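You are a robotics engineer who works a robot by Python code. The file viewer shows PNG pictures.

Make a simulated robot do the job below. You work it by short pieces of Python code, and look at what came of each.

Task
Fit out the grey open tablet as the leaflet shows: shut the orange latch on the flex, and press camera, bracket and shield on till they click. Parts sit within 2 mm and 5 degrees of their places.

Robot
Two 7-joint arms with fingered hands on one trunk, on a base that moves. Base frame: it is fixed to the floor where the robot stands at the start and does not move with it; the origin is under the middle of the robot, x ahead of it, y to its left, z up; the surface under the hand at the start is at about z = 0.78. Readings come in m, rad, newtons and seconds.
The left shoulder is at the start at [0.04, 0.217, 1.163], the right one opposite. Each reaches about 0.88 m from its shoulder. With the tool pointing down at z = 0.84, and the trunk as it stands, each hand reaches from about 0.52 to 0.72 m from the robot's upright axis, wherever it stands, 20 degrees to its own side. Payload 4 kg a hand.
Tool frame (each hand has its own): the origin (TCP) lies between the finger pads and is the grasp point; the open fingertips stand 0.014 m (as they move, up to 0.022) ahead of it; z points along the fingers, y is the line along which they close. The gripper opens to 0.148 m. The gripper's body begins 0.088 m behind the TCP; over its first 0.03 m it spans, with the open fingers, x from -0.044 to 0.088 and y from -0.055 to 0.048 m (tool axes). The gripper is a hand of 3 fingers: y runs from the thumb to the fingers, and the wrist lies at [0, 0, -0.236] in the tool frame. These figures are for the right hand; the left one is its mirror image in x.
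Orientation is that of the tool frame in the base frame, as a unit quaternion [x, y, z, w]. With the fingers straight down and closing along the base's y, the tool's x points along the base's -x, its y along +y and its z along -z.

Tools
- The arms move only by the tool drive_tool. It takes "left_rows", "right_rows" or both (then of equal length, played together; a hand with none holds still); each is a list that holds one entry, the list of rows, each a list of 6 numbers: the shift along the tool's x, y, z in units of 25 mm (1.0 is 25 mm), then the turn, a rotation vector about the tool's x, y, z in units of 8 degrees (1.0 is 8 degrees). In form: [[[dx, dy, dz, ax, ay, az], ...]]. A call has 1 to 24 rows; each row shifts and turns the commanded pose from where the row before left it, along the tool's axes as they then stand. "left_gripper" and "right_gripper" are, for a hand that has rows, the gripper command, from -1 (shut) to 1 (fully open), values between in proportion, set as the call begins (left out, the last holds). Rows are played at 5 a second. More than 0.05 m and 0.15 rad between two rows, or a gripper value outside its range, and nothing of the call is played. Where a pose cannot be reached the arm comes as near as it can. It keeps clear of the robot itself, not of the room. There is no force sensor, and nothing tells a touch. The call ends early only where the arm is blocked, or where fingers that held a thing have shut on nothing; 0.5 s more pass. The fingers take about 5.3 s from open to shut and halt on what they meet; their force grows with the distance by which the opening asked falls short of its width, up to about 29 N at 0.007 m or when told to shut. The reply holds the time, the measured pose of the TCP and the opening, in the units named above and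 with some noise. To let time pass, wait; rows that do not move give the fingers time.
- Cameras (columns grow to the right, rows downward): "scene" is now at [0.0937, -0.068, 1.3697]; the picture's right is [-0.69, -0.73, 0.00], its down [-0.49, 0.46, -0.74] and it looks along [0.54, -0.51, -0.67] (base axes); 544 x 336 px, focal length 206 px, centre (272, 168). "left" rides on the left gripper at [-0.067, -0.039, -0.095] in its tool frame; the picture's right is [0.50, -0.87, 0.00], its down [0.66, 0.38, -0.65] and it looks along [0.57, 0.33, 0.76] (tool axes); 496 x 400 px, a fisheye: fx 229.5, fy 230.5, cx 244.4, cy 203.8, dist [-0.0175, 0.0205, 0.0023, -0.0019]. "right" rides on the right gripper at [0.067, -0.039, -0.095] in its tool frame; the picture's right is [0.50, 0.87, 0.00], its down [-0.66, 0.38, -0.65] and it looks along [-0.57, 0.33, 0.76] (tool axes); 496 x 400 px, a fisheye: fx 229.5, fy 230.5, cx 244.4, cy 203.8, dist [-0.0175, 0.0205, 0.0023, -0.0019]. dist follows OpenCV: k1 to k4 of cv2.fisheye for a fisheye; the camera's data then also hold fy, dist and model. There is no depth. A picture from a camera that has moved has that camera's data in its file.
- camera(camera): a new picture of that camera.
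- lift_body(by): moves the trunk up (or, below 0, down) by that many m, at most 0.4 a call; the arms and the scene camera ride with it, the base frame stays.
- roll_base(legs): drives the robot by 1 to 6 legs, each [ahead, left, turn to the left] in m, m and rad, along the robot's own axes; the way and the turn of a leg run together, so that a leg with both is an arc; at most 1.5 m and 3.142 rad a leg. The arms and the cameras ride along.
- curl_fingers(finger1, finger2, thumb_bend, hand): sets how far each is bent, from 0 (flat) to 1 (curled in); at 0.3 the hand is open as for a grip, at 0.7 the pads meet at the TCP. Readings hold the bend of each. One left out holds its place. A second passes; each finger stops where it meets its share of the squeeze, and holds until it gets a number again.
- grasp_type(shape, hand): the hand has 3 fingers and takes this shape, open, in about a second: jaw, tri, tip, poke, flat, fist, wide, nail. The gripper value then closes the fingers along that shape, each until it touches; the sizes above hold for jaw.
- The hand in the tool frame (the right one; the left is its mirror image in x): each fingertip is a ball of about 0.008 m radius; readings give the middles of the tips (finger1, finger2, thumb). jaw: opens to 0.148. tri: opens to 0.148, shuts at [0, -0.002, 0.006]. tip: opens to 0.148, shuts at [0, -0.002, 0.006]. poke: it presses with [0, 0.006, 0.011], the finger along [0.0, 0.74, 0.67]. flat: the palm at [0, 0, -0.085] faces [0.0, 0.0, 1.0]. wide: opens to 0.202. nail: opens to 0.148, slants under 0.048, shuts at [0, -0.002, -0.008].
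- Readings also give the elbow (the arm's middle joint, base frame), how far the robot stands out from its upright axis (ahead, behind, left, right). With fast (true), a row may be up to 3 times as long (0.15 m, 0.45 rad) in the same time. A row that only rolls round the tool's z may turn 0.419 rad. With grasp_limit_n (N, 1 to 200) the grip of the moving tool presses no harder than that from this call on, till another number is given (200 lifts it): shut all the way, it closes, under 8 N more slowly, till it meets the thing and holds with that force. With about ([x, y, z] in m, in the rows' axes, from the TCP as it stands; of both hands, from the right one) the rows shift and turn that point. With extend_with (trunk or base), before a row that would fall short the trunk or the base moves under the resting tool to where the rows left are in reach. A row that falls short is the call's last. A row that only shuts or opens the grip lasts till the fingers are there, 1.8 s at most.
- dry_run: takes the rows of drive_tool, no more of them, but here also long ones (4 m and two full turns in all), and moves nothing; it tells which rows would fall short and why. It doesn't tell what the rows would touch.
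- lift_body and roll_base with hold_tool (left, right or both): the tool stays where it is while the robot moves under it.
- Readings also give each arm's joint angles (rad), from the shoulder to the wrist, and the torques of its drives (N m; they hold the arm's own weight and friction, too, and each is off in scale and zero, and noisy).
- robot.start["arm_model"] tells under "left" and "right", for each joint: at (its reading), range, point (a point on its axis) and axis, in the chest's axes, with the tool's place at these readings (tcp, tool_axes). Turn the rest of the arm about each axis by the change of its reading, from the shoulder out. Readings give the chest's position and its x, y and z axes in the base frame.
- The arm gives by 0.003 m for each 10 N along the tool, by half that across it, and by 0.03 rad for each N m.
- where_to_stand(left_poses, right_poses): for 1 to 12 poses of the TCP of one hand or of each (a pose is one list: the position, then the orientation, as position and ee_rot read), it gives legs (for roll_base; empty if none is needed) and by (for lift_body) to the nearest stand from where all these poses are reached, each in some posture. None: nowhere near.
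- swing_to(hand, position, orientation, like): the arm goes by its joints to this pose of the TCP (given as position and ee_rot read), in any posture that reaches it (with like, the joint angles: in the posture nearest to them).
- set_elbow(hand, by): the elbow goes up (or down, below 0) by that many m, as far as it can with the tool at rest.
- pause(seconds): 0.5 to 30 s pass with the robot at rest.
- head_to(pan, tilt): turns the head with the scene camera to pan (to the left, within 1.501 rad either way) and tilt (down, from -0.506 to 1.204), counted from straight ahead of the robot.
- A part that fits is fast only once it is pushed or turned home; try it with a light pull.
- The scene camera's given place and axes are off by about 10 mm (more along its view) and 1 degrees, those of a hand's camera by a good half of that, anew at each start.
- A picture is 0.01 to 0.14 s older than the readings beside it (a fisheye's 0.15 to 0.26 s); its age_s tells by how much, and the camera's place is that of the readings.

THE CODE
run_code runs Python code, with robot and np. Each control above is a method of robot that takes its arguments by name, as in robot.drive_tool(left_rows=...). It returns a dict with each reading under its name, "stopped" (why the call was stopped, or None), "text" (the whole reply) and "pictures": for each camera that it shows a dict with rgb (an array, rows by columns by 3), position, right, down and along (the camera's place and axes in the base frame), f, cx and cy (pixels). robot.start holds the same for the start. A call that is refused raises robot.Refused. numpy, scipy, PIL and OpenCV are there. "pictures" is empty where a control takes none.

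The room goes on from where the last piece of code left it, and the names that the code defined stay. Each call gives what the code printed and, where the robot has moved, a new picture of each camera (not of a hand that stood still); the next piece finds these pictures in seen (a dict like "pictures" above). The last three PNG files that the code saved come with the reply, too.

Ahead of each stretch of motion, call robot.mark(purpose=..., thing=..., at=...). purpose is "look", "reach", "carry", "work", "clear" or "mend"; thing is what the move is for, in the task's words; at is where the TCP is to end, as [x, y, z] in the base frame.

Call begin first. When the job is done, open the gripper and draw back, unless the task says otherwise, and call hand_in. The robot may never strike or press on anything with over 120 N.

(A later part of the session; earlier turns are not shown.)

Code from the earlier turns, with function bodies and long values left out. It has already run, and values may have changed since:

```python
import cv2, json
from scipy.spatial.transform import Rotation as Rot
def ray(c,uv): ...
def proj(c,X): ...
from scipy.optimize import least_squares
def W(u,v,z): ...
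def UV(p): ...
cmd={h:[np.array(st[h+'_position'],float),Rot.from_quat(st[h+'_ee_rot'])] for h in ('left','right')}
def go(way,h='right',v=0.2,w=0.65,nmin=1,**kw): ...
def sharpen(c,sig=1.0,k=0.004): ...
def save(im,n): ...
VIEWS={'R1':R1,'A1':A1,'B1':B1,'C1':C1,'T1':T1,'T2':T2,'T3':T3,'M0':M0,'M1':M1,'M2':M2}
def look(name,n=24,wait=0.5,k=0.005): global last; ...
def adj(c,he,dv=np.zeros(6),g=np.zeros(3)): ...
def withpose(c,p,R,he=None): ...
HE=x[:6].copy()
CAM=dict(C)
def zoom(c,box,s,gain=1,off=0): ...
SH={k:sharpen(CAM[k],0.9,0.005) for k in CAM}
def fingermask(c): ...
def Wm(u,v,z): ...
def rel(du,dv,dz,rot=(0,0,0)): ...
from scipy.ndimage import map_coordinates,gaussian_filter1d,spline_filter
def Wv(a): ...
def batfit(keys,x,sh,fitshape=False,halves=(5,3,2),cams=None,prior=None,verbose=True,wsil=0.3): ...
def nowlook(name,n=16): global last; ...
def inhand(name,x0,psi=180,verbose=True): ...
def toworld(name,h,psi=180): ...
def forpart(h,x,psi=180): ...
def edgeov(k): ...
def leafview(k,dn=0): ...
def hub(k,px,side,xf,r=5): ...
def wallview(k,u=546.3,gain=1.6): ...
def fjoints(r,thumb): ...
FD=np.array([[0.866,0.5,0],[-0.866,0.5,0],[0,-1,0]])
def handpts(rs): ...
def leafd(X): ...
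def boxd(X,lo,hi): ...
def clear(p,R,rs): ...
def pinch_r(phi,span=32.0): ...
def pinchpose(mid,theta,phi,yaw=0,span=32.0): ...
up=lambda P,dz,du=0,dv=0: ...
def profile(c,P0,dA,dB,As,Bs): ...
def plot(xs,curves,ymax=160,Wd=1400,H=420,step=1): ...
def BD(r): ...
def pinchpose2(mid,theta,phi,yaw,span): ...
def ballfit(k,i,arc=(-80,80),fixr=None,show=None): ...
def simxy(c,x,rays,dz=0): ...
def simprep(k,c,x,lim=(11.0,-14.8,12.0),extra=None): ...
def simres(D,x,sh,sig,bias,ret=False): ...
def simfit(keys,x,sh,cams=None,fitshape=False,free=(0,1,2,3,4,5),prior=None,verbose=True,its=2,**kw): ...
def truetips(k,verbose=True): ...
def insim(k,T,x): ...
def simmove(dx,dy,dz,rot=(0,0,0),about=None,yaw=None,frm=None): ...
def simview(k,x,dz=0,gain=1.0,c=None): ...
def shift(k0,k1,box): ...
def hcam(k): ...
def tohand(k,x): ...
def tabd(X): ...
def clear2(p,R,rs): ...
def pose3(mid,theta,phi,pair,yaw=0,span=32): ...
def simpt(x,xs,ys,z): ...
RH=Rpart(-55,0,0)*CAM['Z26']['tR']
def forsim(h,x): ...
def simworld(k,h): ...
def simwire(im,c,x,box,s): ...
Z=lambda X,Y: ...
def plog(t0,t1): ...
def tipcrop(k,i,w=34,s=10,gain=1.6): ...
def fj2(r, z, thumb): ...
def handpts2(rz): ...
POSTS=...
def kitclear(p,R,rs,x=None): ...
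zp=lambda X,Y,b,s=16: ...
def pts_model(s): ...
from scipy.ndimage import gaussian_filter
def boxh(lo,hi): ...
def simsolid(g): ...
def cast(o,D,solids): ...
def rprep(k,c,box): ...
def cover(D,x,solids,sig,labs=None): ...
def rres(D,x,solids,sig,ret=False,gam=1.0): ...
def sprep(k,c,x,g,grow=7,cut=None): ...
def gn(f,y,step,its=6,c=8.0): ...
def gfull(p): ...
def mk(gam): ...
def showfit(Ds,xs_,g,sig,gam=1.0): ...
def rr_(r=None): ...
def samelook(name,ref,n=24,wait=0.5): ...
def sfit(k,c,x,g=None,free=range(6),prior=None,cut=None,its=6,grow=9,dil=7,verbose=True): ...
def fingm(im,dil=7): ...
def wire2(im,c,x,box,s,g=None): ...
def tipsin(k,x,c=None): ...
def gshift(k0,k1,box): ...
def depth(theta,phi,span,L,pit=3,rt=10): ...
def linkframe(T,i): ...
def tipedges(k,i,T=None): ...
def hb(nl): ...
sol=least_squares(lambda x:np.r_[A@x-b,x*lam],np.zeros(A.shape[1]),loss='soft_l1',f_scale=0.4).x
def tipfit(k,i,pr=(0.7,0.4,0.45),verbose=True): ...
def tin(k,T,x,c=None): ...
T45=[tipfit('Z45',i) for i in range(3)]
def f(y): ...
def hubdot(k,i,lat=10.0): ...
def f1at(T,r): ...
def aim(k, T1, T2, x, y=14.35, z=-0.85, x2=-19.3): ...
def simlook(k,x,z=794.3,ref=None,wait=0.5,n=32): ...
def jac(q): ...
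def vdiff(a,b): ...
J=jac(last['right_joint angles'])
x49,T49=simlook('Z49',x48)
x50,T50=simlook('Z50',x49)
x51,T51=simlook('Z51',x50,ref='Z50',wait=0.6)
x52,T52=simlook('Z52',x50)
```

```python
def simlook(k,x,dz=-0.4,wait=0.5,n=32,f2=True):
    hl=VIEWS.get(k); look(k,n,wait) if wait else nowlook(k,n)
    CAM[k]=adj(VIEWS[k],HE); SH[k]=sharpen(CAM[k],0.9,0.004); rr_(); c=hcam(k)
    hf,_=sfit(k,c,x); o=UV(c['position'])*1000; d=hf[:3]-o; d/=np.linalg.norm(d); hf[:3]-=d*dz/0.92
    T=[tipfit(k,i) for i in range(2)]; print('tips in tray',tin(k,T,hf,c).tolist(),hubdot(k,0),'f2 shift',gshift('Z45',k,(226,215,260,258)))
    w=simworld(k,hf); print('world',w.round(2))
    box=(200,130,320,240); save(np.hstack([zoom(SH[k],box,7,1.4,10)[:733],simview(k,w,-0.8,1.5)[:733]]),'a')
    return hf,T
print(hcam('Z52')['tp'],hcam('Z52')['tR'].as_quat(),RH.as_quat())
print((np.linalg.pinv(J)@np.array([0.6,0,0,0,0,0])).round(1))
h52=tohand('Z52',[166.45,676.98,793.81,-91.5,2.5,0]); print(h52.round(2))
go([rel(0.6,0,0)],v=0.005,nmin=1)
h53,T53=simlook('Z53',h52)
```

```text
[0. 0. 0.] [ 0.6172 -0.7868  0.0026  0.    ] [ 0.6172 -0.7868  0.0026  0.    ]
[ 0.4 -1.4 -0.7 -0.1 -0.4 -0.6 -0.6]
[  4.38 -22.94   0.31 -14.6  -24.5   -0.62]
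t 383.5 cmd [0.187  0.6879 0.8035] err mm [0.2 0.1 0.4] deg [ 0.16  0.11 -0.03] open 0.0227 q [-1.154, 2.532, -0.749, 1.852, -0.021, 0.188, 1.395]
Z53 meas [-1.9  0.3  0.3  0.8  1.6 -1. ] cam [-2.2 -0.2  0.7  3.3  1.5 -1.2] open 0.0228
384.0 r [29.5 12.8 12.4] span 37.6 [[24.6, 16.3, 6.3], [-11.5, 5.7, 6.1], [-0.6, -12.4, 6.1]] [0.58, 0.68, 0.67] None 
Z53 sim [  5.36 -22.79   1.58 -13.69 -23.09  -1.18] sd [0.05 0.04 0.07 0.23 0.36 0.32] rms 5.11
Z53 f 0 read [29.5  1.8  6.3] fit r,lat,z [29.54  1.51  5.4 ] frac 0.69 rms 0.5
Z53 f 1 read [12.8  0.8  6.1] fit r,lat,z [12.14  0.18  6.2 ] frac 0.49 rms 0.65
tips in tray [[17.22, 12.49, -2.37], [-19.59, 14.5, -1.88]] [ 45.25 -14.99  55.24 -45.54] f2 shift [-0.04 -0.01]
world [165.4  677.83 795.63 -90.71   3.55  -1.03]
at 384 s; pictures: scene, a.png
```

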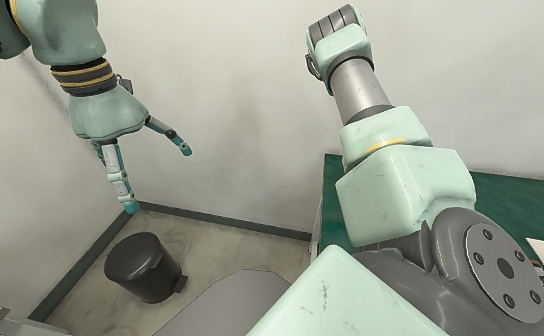

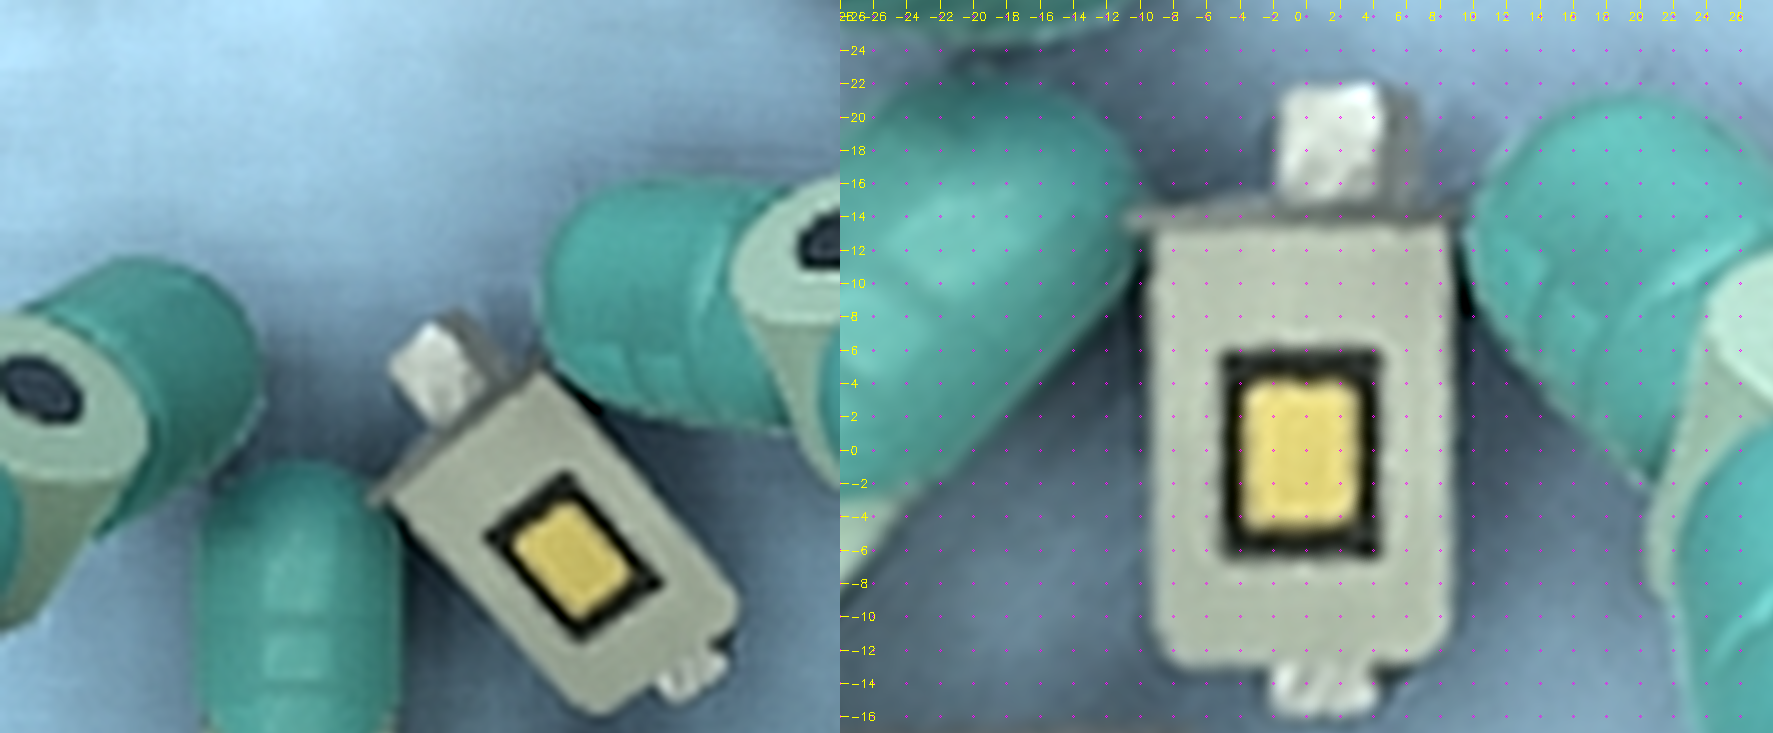

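```python
KITB=POSTS+[([127,827,784],[255,844,791.3]),([290,678,784],[300,683,791.5]),([290,700,784],[300,705,791.5]),([30,300,770],[1500,910,780]),([285,355,780],[555.2,535.5,805.0]),([291,360,780],[546.4,527.7,810.5])]
def depthmap(c,px,boxes=KITB,leaf=False):
    D=UV(ray(c,px)); o=UV(c['position'])*1000; so=[boxh(*b) for b in boxes]
    if leaf: so.append([((-1,0,0),-586),((0,-0.866,0.5),-0.866*429.5+390),((0,0.866,-0.5),0.866*429.5-390+3),((0,0,-1),-780),((0,0,1),1050),((1,0,0),1000)])
    lab,t=cast(o,D,so); return o+D*t[:,None],t,lab
def hp(im): g=np.log(im.mean(-1)+12); return gaussian_filter(g,0.8)-gaussian_filter(g,3.0)
def dense(k,ref,excl=None,boxes=KITB,leaf=False,store=True,verbose=True):
    cr=CAM[ref]; m=(cr.get('mask') if cr.get('mask') is not None else fingermask(VIEWS[ref]))>0; m2=fingermask(VIEWS[k])>0
    m=cv2.erode((m&m2).astype(np.uint8),np.ones((9,9),np.uint8))>0; A=hp(cr['rgbf']); B=spline_filter(hp(VIEWS[k]['rgbf'])); gy,gx=np.gradient(A); gm=np.hypot(gx,gy)
    yy,xx=np.nonzero(m&(gm>0.004)); X,t,lab=depthmap(cr,np.c_[xx,yy].astype(float),boxes,leaf); ok=t<1e4
    if excl is not None: ok&=np.linalg.norm(X[:,:2]-excl[:2],axis=1)>excl[2]
    X=Wv(X[ok]); a=A[yy[ok],xx[ok]]; w=1/(0.004+0.25*gm[yy[ok],xx[ok]])
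    def pose(x): return cr['tp']+Wm(*x[:3]),Rot.from_rotvec(Wm(*x[3:6]))*cr['tR']
    def f(x): q=proj(withpose(cr,*pose(x)),X); return (map_coordinates(B,[q[:,1],q[:,0]],order=3,prefilter=False,mode='nearest')-a)*w
    c0=adj(VIEWS[k],HE); r0=adj(VIEWS[ref],HE); best=None
    for x0 in (vdiff((c0['tp'],c0['tR']),(r0['tp'],r0['tR']))*1000+1e-3,vdiff(VIEWS[k]['cmd'],VIEWS[ref]['cmd'])*1000+1e-3):
        s=least_squares(f,x0,loss='cauchy',f_scale=1.0,diff_step=None,max_nfev=40)
        if best is None or s.cost<best.cost: best=s
    s=best; sd=np.sqrt(np.diag(np.linalg.inv(s.jac.T@s.jac)))*3
    if store:
        p,R=pose(s.x); c=withpose(c0,p,R); c['tp'],c['tR']=p,R; CAM[k]=c; SH[k]=sharpen(c,0.9,0.004)
    if verbose: print(k,'vs',ref,s.x.round(2),'sd',sd[:3].round(2),'n',len(a),'TCP',(UV(pose(s.x)[0])*1000).round(2),'vs cmd',(vdiff(pose(s.x),VIEWS[k]['cmd'])*1000).round(1))
    return s.x
old={k:UV(CAM[k]['tp'])*1000 for k in ['Z45','Z46','Z47','Z48','Z49','Z50','Z52']}
for k in ['Z45','Z46','Z47','Z48','Z49','Z51','Z52','Z53']: dense(k,'Z50',[168,677,22])
print(np.mean([old[k]-UV(CAM[k]['tp'])*1000 for k in old],0))
for k in ['Z45','Z46','Z47','Z48','Z49','Z50','Z51','Z52','Z53']:
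    x,_=sfit(k,CAM[k],x50,free=(0,1,3),verbose=False); T=[tipfit(k,0,pr=(1,1.5,0.25),verbose=False),T45[1]]; print(k,x[[0,1,3]].round(2),tin(k,T,x).tolist(),'lat',((T[0]-sol[18:21])@np.cross([0,0,1.],FD[0])).round(2),hubdot(k,0))
```

```text
Z45 vs Z50 [ -2.75   2.45   4.22 -10.59   2.96  37.09] sd [0.03 0.02 0.03] n 36573 TCP [182.89 688.98 807.83] vs cmd [-1.6 -1.2  0.7  4.9  6.5  1.9]
Z46 vs Z50 [ 0.67  0.72  0.37  6.   -1.66  0.78] sd [0.02 0.01 0.02] n 36638 TCP [186.31 687.25 803.97] vs cmd [-1.  -1.3  0.7  1.9  1.9  2.4]
Z47 vs Z50 [ 0.76  0.07  0.74  4.48 -1.66  0.91] sd [0.02 0.01 0.02] n 36647 TCP [186.39 686.6  804.35] vs cmd [-0.  -0.9  0.4  9.1  1.9  2.5]
Z48 vs Z50 [-0.74 -0.32  0.71  4.92 -0.48  1.6 ] sd [0.02 0.01 0.02] n 36595 TCP [184.89 686.21 804.32] vs cmd [-0.5 -1.1  0.9  9.5  3.   3.2]
Z49 vs Z50 [-0.27 -0.25  0.22  2.62  0.    0.48] sd [0.02 0.01 0.02] n 36655 TCP [185.37 686.28 803.83] vs cmd [-0.5 -1.2  1.2  7.2  3.5  2.1]
Z51 vs Z50 [ 0.02 -0.8  -0.23 -2.48  0.59 -0.84] sd [0.02 0.01 0.02] n 36609 TCP [185.65 685.73 803.38] vs cmd [-0.8 -2.   0.8  2.1  4.1  0.8]
Z52 vs Z50 [ 0.04 -0.32  0.18 -1.86 -0.09  0.06] sd [0.02 0.01 0.02] n 36559 TCP [185.67 686.21 803.79] vs cmd [-0.7 -1.7  0.3  2.7  3.4  1.7]
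Z53 vs Z50 [ 0.41  0.16  0.34 -2.75 -0.02 -0.88] sd [0.02 0.01 0.02] n 36559 TCP [186.05 686.69 803.94] vs cmd [-1.  -1.2  0.4  1.9  3.5  0.7]
[-0.1084 -0.0094 -0.0872]
Z45 [166.37 677.13 -89.89] [[22.48, 10.76, 3.18], [-20.82, 11.33, 3.31]] lat -0.13 [ 50.04 -13.57  58.2  -46.28]
Z46 [166.35 677.01 -89.74] [[20.77, 14.23, -0.2], [-19.51, 15.06, -0.55]] lat -0.96 [ 47.32 -12.52  56.66 -45.34]
Z47 [166.27 677.   -89.74] [[21.1, 14.25, -0.21], [-18.85, 15.23, -0.2]] lat -0.56 [ 47.21 -12.74  56.44 -45.29]
Z48 [166.55 676.89 -90.22] [[20.82, 12.77, -0.26], [-18.71, 13.27, -0.15]] lat -0.49 [ 46.9  -12.71  56.35 -45.3 ]
Z49 [166.51 676.83 -90.9 ] [[20.67, 13.39, -1.0], [-18.98, 13.55, -0.66]] lat -0.32 [ 47.12 -12.67  56.44 -45.29]
Z50 [166.41 676.84 -90.82] [[20.2, 13.9, -1.07], [-19.18, 13.94, -0.93]] lat -0.46 [ 47.   -12.59  56.45 -45.24]
Z51 [166.43 676.88 -90.76] [[20.19, 13.89, -1.17], [-18.31, 13.96, -1.18]] lat -0.25 [ 46.35 -12.67  56.02 -45.34]
Z52 [166.38 676.83 -91.24] [[18.37, 13.31, -0.98], [-18.96, 13.88, -0.76]] lat 0.88 [ 45.4  -13.98  55.57 -45.36]
Z53 [166.26 677.02 -90.11] [[17.69, 12.59, -1.16], [-18.96, 14.75, -0.65]] lat 1.93 [ 45.25 -14.99  55.24 -45.54]
at 384 s; pictures: none, as the robot has not moved
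```

```python
def simlook(k,x,z=794.3,wait=0.5,n=32,ref='Z50',free=(0,1,3)):
    look(k,n,wait) if wait else nowlook(k,n)
    rr_(); dense(k,ref,[168,677,22]); x=np.array(x); x[2]=z; x,_=sfit(k,CAM[k],x,free=free)
    T=[tipfit(k,0,pr=(1,1.5,0.25)),tipfit(k,1)]; print('tips in tray',tin(k,T+[T45[1],f1at(T[0],28.8)],x).tolist(),hubdot(k,0),'f2 shift',gshift('Z45',k,(226,215,260,258)))
    box=(200,130,320,240); save(np.hstack([zoom(SH[k],box,7,1.4,10)[:733],simview(k,x,-0.8,1.5)[:733]]),'a')
    return x,T
last=robot.curl_fingers(finger1=BD(31.5),hand='right'); rr_()
print((np.linalg.pinv(J)@np.array([-0.15,0,0.15,-23,0,0])).round(1))
go([rel(-0.15,0,0.15,(-1.3,0,0))],v=0.005,nmin=2)
x54,T54=simlook('Z54',x50)
```

```text
385.1 r [31.3 12.8 12.4] span 39.4 [[26.3, 16.9, 5.2], [-11.5, 5.7, 6.1], [-0.6, -12.4, 6.1]] [0.58, 0.68, 0.67] None 
[ -0.2  -4.    1.4 -19.3 -16.3  42.6 -17.5]
t 386.0 cmd [0.1869 0.6879 0.8036] err mm [-1.3  0.5 -0.2] deg [ 0.22  0.4  -0.21] open 0.0247 q [-1.148, 2.522, -0.747, 1.833, -0.037, 0.223, 1.375]
Z54 meas [-1.3  0.4 -0.2  3.8  7.  -3.7] cam [-0.8  0.7 -0.8  5.9  6.6 -1. ] open 0.0237
386.5 r [31.7 12.8 12.4] span 40.4 [[27.7, 15.5, 5.1], [-11.5, 5.7, 6.1], [-0.6, -12.4, 6.1]] [0.58, 0.68, 0.67] None 
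Z54 vs Z50 [  0.82   0.2    0.03 -22.52   4.5   -0.81] sd [0.03 0.01 0.03] n 36646 TCP [186.46 686.73 803.64] vs cmd [-0.4 -1.2 -0.   4.8  8.   0.7]
Z54 sim [166.27 677.08 794.3  -89.76   2.1    0.  ] sd [0.02 0.02 0.18] rms 5.56
Z54 f 0 read [31.7 -0.4  5.1] fit r,lat,z [31.68  1.7   5.55] frac 0.78 rms 0.16
Z54 f 1 read [12.8  0.8  6.1] fit r,lat,z [11.95  0.81  6.06] frac 0.41 rms 0.41
tips in tray [[20.19, 12.22, -0.63], [-18.87, 15.93, -0.72], [-18.66, 15.21, -1.13], [17.43, 13.01, -0.34]] [ 47.22 -15.3   56.96 -46.23] f2 shift [-0.01  0.04]
at 386 s; pictures: scene, a.png
```

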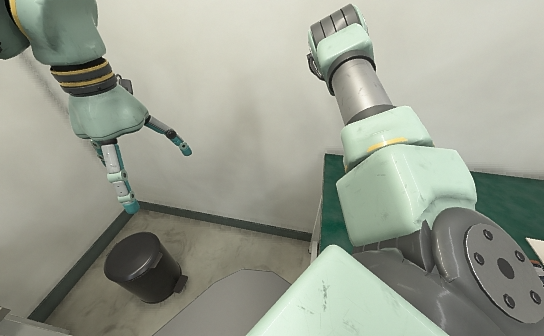

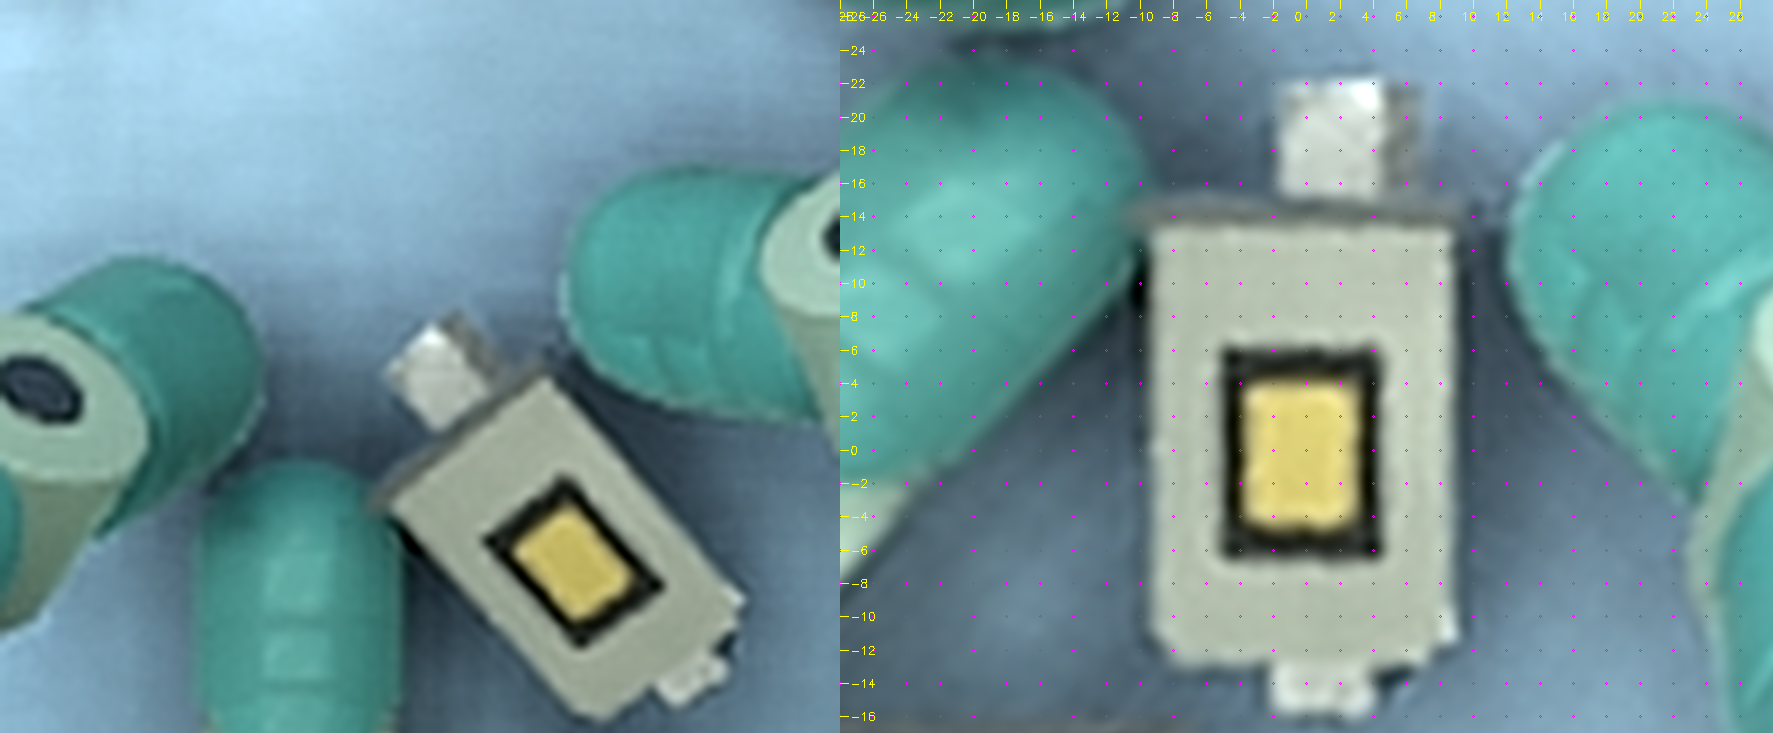

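```python
def about(dp,rot,Tm):
    p,R=cmd['right']; Q=Rot.from_rotvec(W(*np.radians(rot))); a=p+R.apply(np.array(Tm)/1000); return a+Q.apply(p-a)+Wm(*dp),Q*R
Tm=(f1at(T54[0],28.8)+T45[1])/2
go([about((0.1,0.15,0.35),(0,0,3.0),Tm)],v=0.005,w=0.12,nmin=3)
x55,T55=simlook('Z55',x54)
```

```text
t 387.3 cmd [0.1865 0.6884 0.804 ] err mm [ 0.7 -0.2 -0.8] deg [ 0.13  0.35 -0.29] open 0.0242 q [-1.145, 2.527, -0.749, 1.852, -0.047, 0.187, 1.361]
Z55 meas [ 0.7 -0.2 -0.8 -0.   5.7 -3.5] cam [-0.8  0.4  1.6  4.6  6.3 -4.6] open 0.0242
387.8 r [32.2 12.8 12.4] span 40.9 [[28.1, 15.8, 6.4], [-11.5, 5.7, 6.1], [-0.6, -12.4, 6.1]] [0.57, 0.68, 0.67] None 
Z55 vs Z50 [  0.89   1.03   0.86 -25.48   2.9   47.43] sd [0.03 0.02 0.03] n 36652 TCP [186.53 687.56 804.47] vs cmd [ 0.  -0.8  0.5  1.5  7.2 -3.5]
Z55 sim [166.29 677.16 794.3  -89.91   2.1    0.  ] sd [0.02 0.02 0.17] rms 5.15
Z55 f 0 read [32.2 -0.4  6.4] fit r,lat,z [31.91 -0.02  6.07] frac 0.78 rms 0.26
Z55 f 1 read [12.8  0.8  6.1] fit r,lat,z [11.94  1.06  6.  ] frac 0.45 rms 1.39
tips in tray [[20.44, 15.49, 0.44], [-19.58, 15.66, 0.23], [-19.16, 14.82, -0.31], [17.41, 16.19, 0.74]] [ 47.37 -13.22  56.92 -45.64] f2 shift [-0.    0.01]
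at 388 s; pictures: scene, a.png
```

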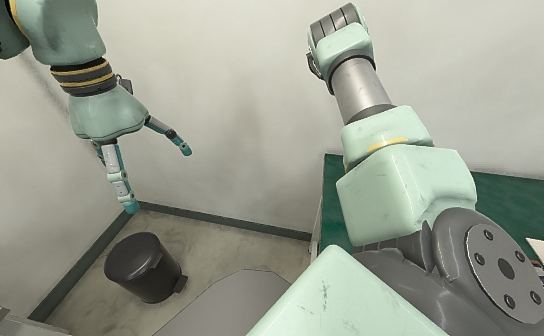

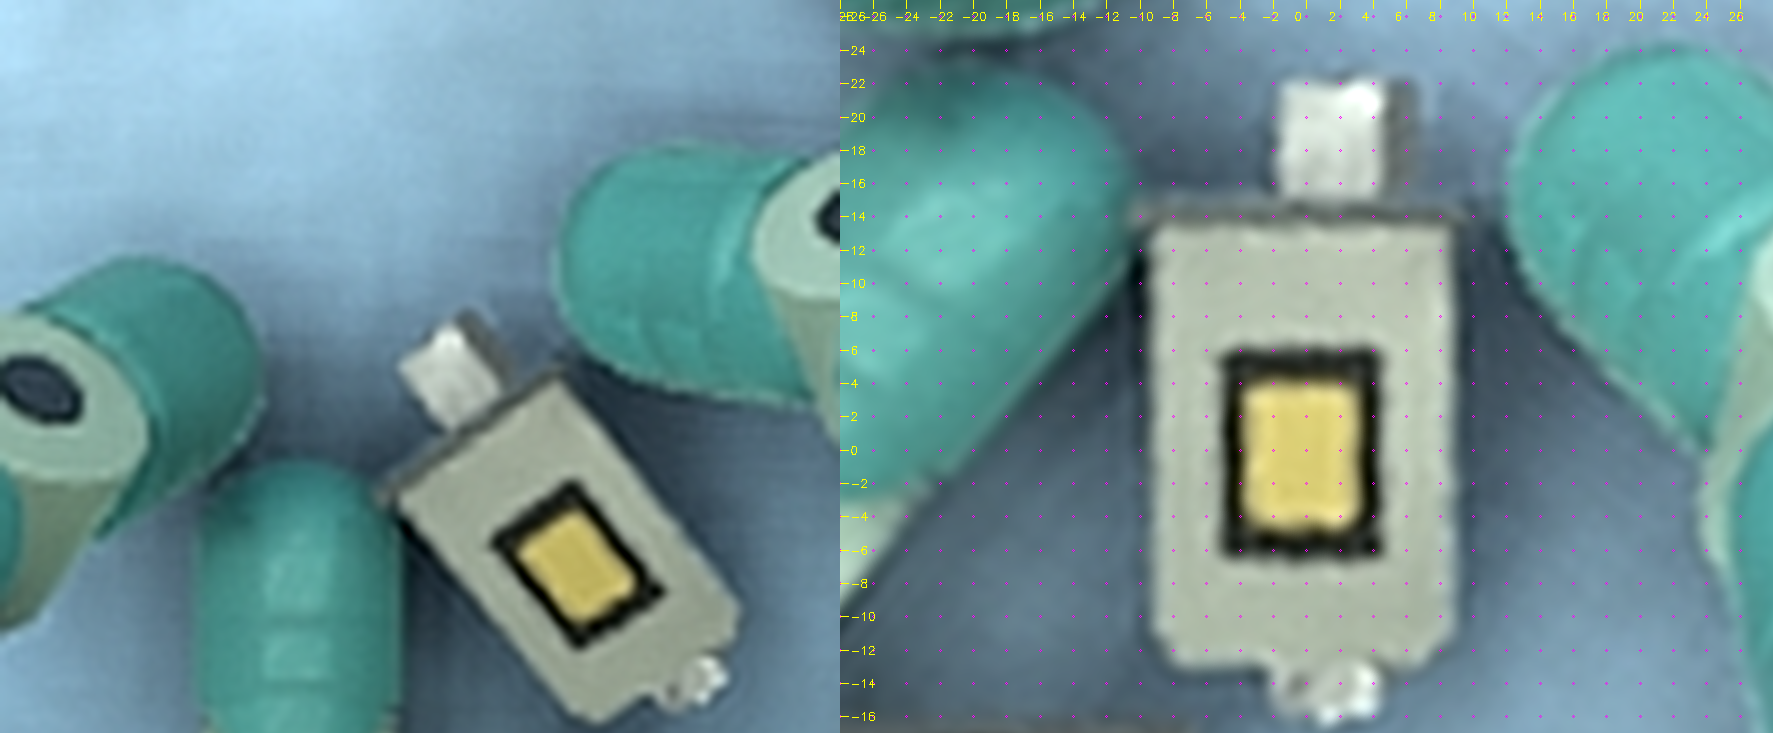

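```python
Tm=(f1at(T55[0],28.8)+T45[1])/2
go([about((-1.15,-0.2,-0.2),(-0.7,0,-2.2),Tm)],v=0.005,w=0.12,nmin=3)
x56,T56=simlook('Z56',x55)
```

```text
t 388.8 cmd [0.1857 0.6881 0.8037] err mm [-0.3 -0.   0.7] deg [ 0.19  0.16 -0.25] open 0.0242 q [-1.15, 2.527, -0.745, 1.829, -0.045, 0.239, 1.363]
Z56 meas [-0.4  0.1  0.9  5.1  3.2 -3.8] cam [-0.6  0.7  1.2  5.7  4.3 -3.5] open 0.0242
389.3 r [32.2 12.8 12.4] span 40.9 [[28.1, 15.8, 6.4], [-11.5, 5.7, 6.1], [-0.6, -12.4, 6.1]] [0.57, 0.68, 0.67] None 
Z56 vs Z50 [ -0.32   0.31   0.79 -35.26   2.03  10.08] sd [0.03 0.02 0.03] n 36652 TCP [185.31 686.84 804.39] vs cmd [-0.4 -1.3  0.7  4.2  5.4 -2.4]
Z56 sim [166.3  677.14 794.3  -89.92   2.1    0.  ] sd [0.02 0.02 0.2 ] rms 5.69
Z56 f 0 read [32.2 -0.4  6.4] fit r,lat,z [31.79  0.03  6.08] frac 0.82 rms 0.23
Z56 f 1 read [12.8  0.8  6.1] fit r,lat,z [11.89  0.22  6.12] frac 0.45 rms 0.66
tips in tray [[20.89, 13.14, 0.72], [-18.34, 14.31, -0.24], [-18.57, 13.93, -0.45], [18.0, 13.92, 0.99]] [ 47.34 -13.17  56.92 -45.63] f2 shift [0.02 0.05]
at 389 s; pictures: scene, a.png
```

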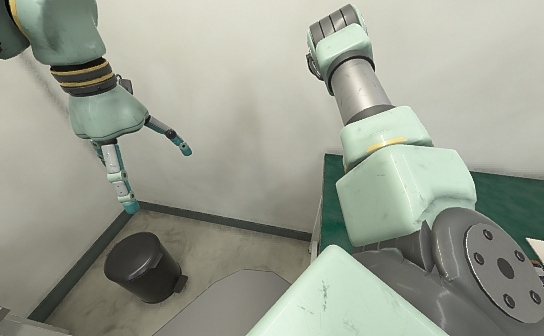

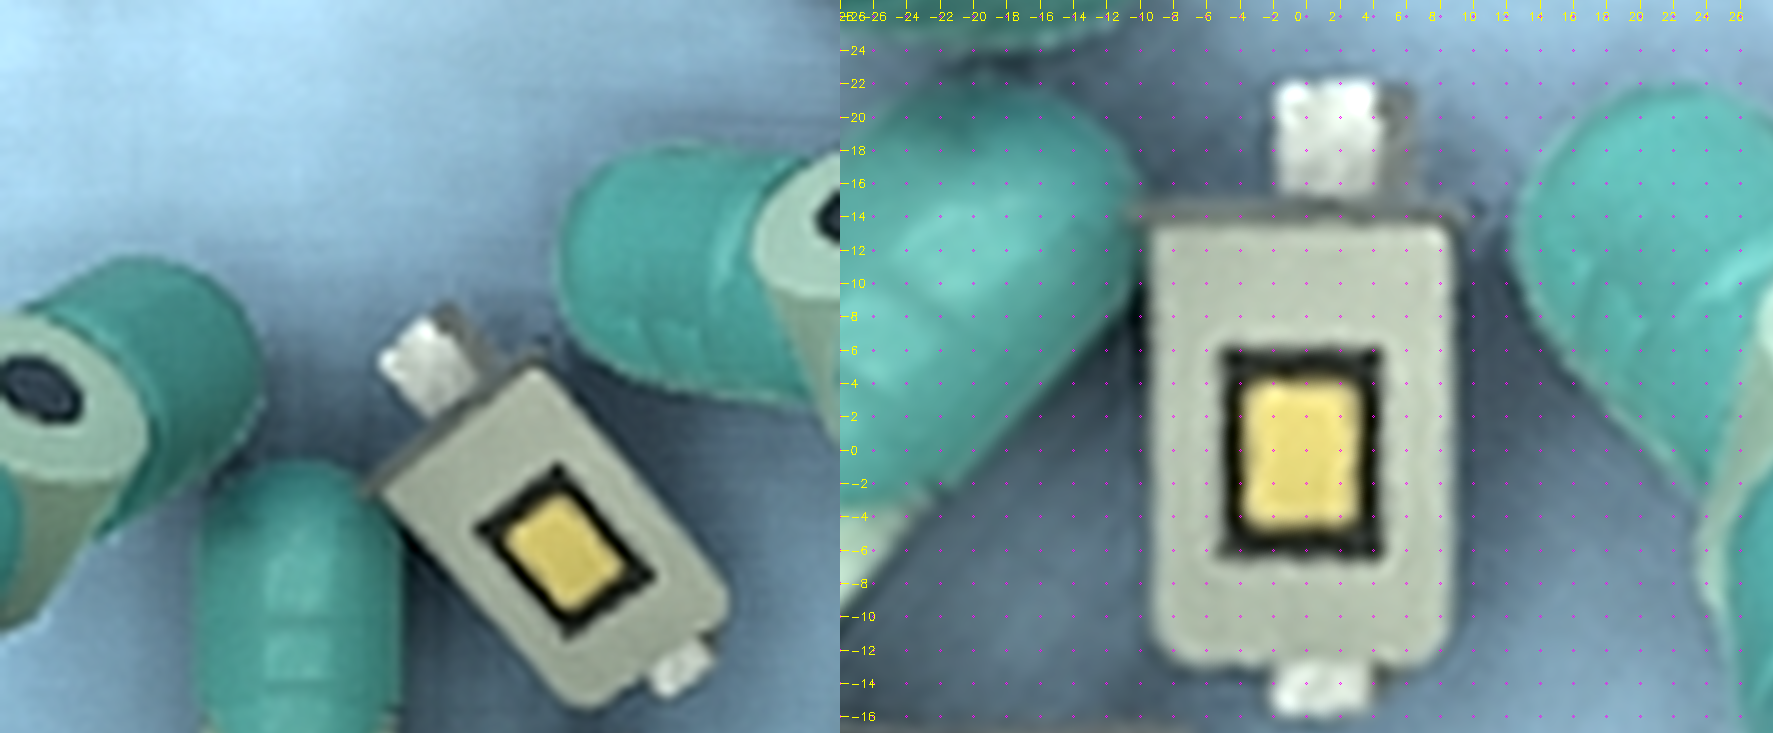

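```python
go([rel(0.35,0.15,-0.7)],v=0.005,nmin=1)
x57,T57=simlook('Z57',x56)
```

```text
t 389.9 cmd [0.186  0.6883 0.803 ] err mm [-0.9  0.3  1. ] deg [ 0.29  0.19 -0.22] open 0.0242 q [-1.154, 2.527, -0.745, 1.826, -0.045, 0.241, 1.363]
Z57 meas [-0.8  0.2  0.9  5.1  3.2 -3.8] cam [-0.4  0.4  1.2  4.3  3.8 -2.8] open 0.0242
390.4 r [32.2 12.8 12.4] span 40.9 [[28.1, 15.8, 6.4], [-11.5, 5.7, 6.1], [-0.6, -12.4, 6.1]] [0.57, 0.68, 0.67] None 
Z57 vs Z50 [ -0.48   0.77   0.06 -35.33   2.17  10.54] sd [0.02 0.02 0.03] n 36652 TCP [185.15 687.3  803.67] vs cmd [-0.9 -1.   0.7  4.1  5.6 -2. ]
Z57 sim [166.34 677.13 794.3  -89.85   2.1    0.  ] sd [0.02 0.02 0.19] rms 5.54
Z57 f 0 read [32.2 -0.4  6.4] fit r,lat,z [31.85 -0.01  6.07] frac 0.82 rms 0.26
Z57 f 1 read [12.8  0.8  6.1] fit r,lat,z [11.7   0.56  6.01] frac 0.41 rms 0.6
tips in tray [[20.51, 12.91, 0.03], [-18.89, 14.41, -0.7], [-19.02, 13.73, -1.17], [17.56, 13.71, 0.3]] [ 47.35 -13.17  56.92 -45.63] f2 shift [0.02 0.05]
at 390 s; pictures: scene, a.png
```

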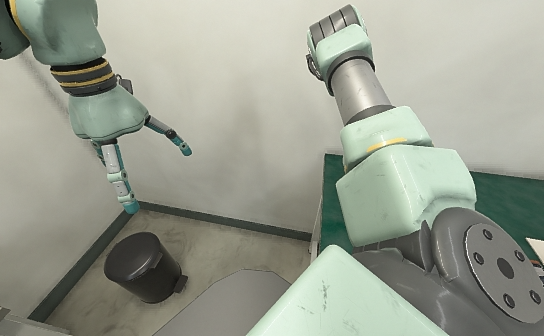

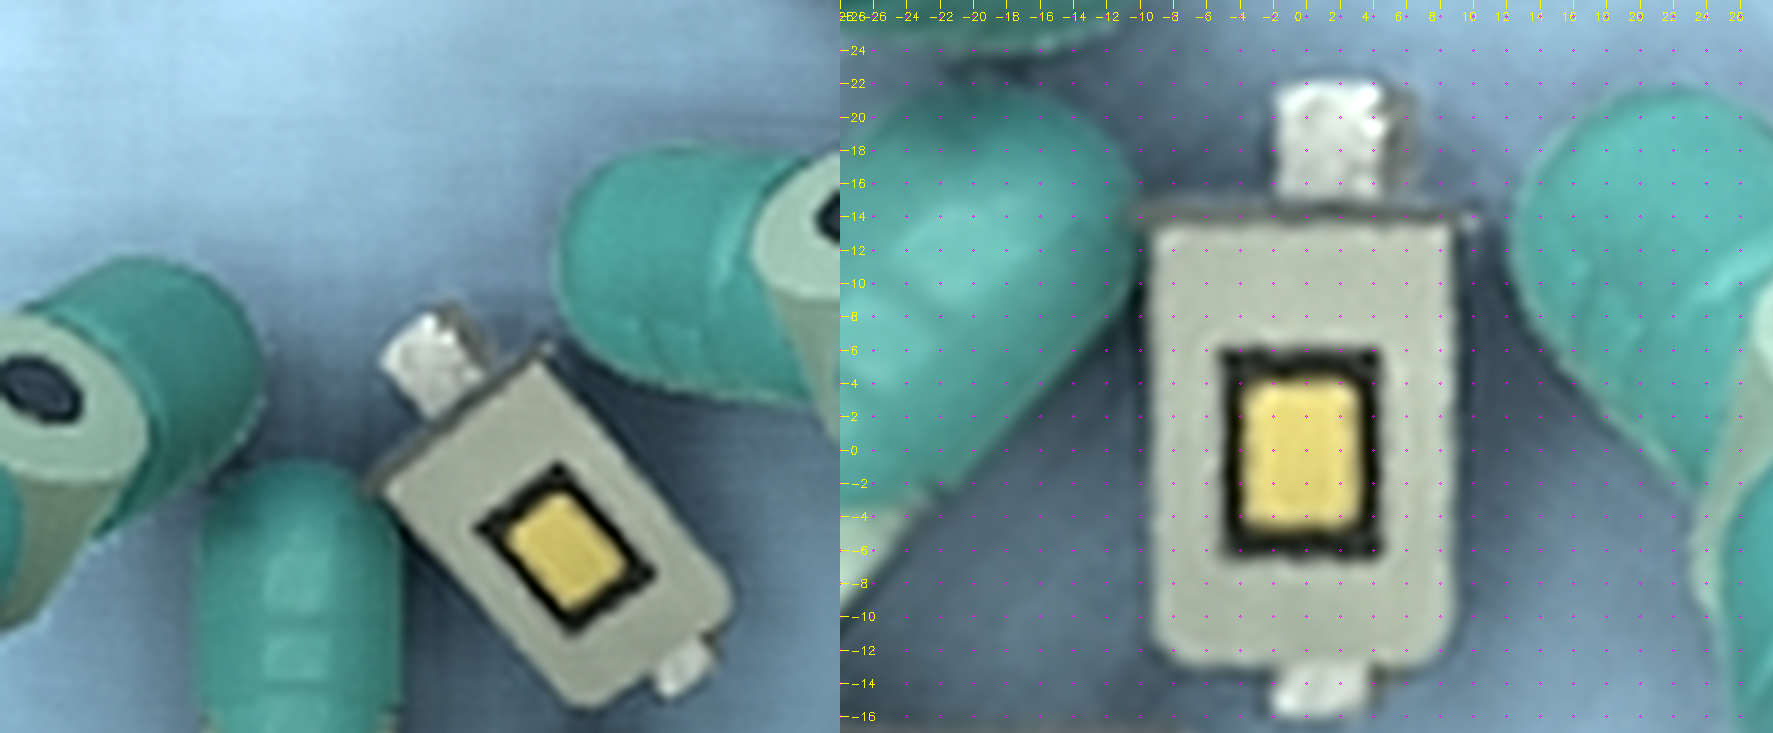

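```python
go([rel(0.5,-0.1,0.05)],v=0.005,nmin=1)
x58,T58=simlook('Z58',x57)
```

```text
t 390.9 cmd [0.1865 0.6882 0.803 ] err mm [-1.1 -1.1  1.3] deg [ 0.29  0.19 -0.22] open 0.0242 q [-1.152, 2.524, -0.747, 1.827, -0.045, 0.239, 1.363]
Z58 meas [-1.  -1.1  1.3  5.1  3.2 -3.8] cam [-1.3 -0.6  0.6  3.7  3.9 -4.4] open 0.0242
391.4 r [32.2 12.8 12.4] span 40.9 [[28.1, 15.8, 6.4], [-11.5, 5.7, 6.1], [-0.6, -12.4, 6.1]] [0.57, 0.68, 0.67] None 
Z58 vs Z50 [  0.67   0.28   0.37 -35.74   1.84   9.93] sd [0.03 0.02 0.03] n 36652 TCP [186.31 686.81 803.98] vs cmd [-0.2 -1.3  0.9  3.7  5.2 -2.6]
Z58 sim [166.25 677.18 794.3  -89.74   2.1    0.  ] sd [0.02 0.01 0.17] rms 4.8
Z58 f 0 read [32.2 -0.4  6.4] fit r,lat,z [31.85  0.01  6.08] frac 0.78 rms 0.23
Z58 f 1 read [12.8  0.8  6.1] fit r,lat,z [12.04  0.57  6.08] frac 0.45 rms 0.45
tips in tray [[21.08, 14.09, 0.29], [-18.57, 15.52, -0.61], [-18.44, 15.02, -0.91], [18.13, 14.9, 0.56]] [ 47.34 -13.17  56.92 -45.63] f2 shift [0.01 0.05]
at 391 s; pictures: scene, a.png
```

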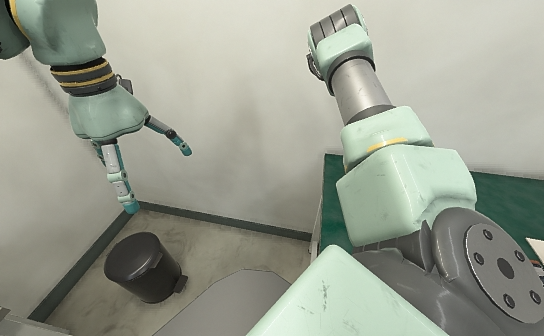

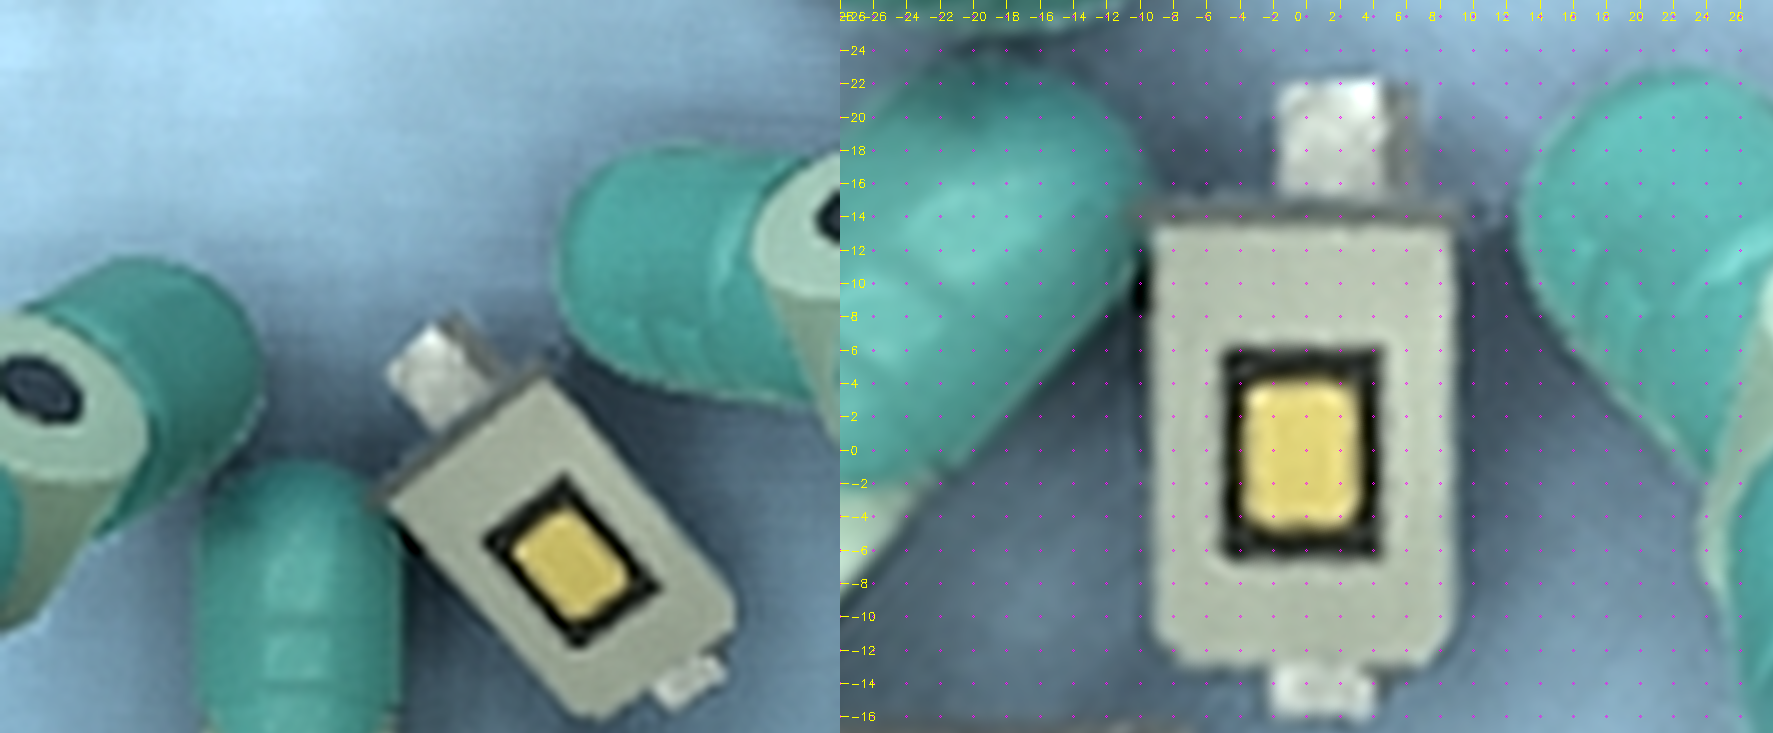

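```python
go([rel(-0.3,0,-0.08)],v=0.005,nmin=1)
x59,T59=simlook('Z59',x58)
```

```text
t 392.0 cmd [0.1862 0.6882 0.803 ] err mm [-0.7 -0.3 -0.6] deg [ 0.29  0.19 -0.22] open 0.0242 q [-1.154, 2.525, -0.744, 1.827, -0.044, 0.239, 1.363]
Z59 meas [-0.8 -0.4 -0.6  5.1  3.2 -3.8] cam [-0.9  1.   1.5  6.4  2.9 -3.8] open 0.0242
392.5 r [32.2 12.8 12.4] span 40.9 [[28.1, 15.8, 6.4], [-11.5, 5.7, 6.1], [-0.6, -12.4, 6.1]] [0.57, 0.68, 0.67] None 
Z59 vs Z50 [ -0.34   0.47  -0.34 -35.4    2.19  10.37] sd [0.02 0.02 0.03] n 36652 TCP [185.3  687.   803.27] vs cmd [-1.  -1.2  0.3  4.   5.6 -2.2]
Z59 sim [166.3  677.16 794.3  -89.81   2.1    0.  ] sd [0.02 0.02 0.18] rms 5.47
Z59 f 0 read [32.2 -0.4  6.4] fit r,lat,z [31.89 -0.01  6.07] frac 0.84 rms 0.25
Z59 f 1 read [12.8  0.8  6.1] fit r,lat,z [11.9   0.48  6.08] frac 0.43 rms 0.46
tips in tray [[20.89, 13.05, -0.38], [-18.63, 14.44, -1.26], [-18.68, 13.91, -1.58], [17.91, 13.87, -0.11]] [ 47.35 -13.16  56.92 -45.63] f2 shift [0.04 0.04]
at 392 s; pictures: scene, a.png
```

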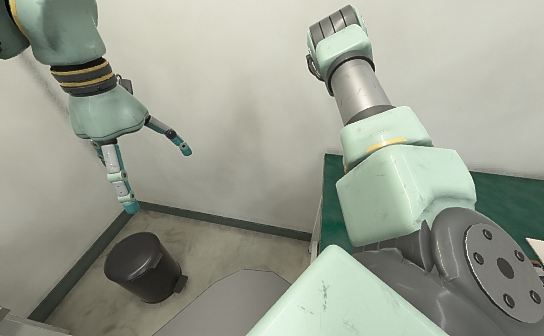

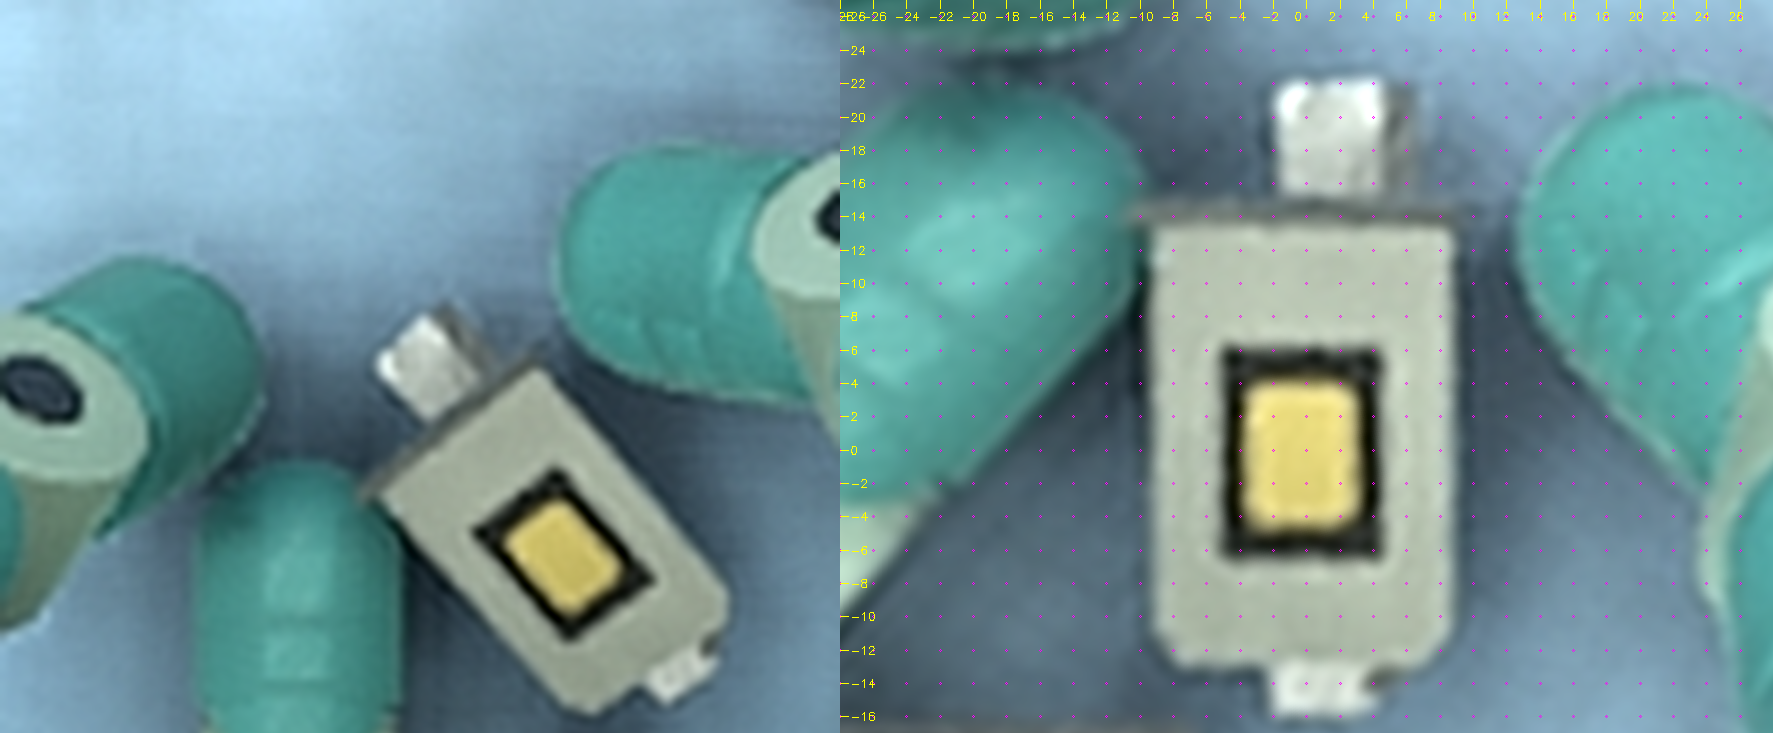

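```python
last=robot.curl_fingers(finger1=BD(26.8),hand='right'); rr_()
x60,T60=simlook('Z60',x59,wait=0.6)
```

```text
393.8 r [28.9 12.8 12.4] span 37.4 [[24.8, 14.9, 5.7], [-11.5, 5.7, 6.1], [-0.6, -12.4, 6.1]] [0.59, 0.68, 0.67] None 
Z60 meas [-0.8 -0.4 -0.6  5.1  3.2 -3.8] cam [-0.9  1.   1.5  6.3  2.9 -3.9] open 0.021
394.4 r [28.8 12.8 12.4] span 37.5 [[25.0, 14.2, 5.4], [-11.5, 5.7, 6.1], [-0.6, -12.4, 6.1]] [0.59, 0.68, 0.67] None 
Z60 vs Z50 [ -0.34   0.45  -0.34 -35.47   2.17  10.26] sd [0.02 0.02 0.03] n 36562 TCP [185.3  686.98 803.27] vs cmd [-1.  -1.2  0.3  4.   5.6 -2.3]
Z60 sim [166.32 677.37 794.3  -89.16   2.1    0.  ] sd [0.02 0.02 0.21] rms 5.38
Z60 f 0 read [28.8 -0.2  5.4] fit r,lat,z [28.12  0.07  5.66] frac 0.65 rms 0.36
Z60 f 1 read [12.8  0.8  6.1] fit r,lat,z [11.97  0.62  6.1 ] frac 0.41 rms 0.39
tips in tray [[17.62, 13.58, 0.3], [-18.38, 14.68, -1.27], [-18.28, 14.1, -1.58], [18.26, 13.4, 0.24]] [ 44.44 -13.01  55.1  -44.87] f2 shift [0.02 0.05]
at 394 s; pictures: scene, right, a.png
```

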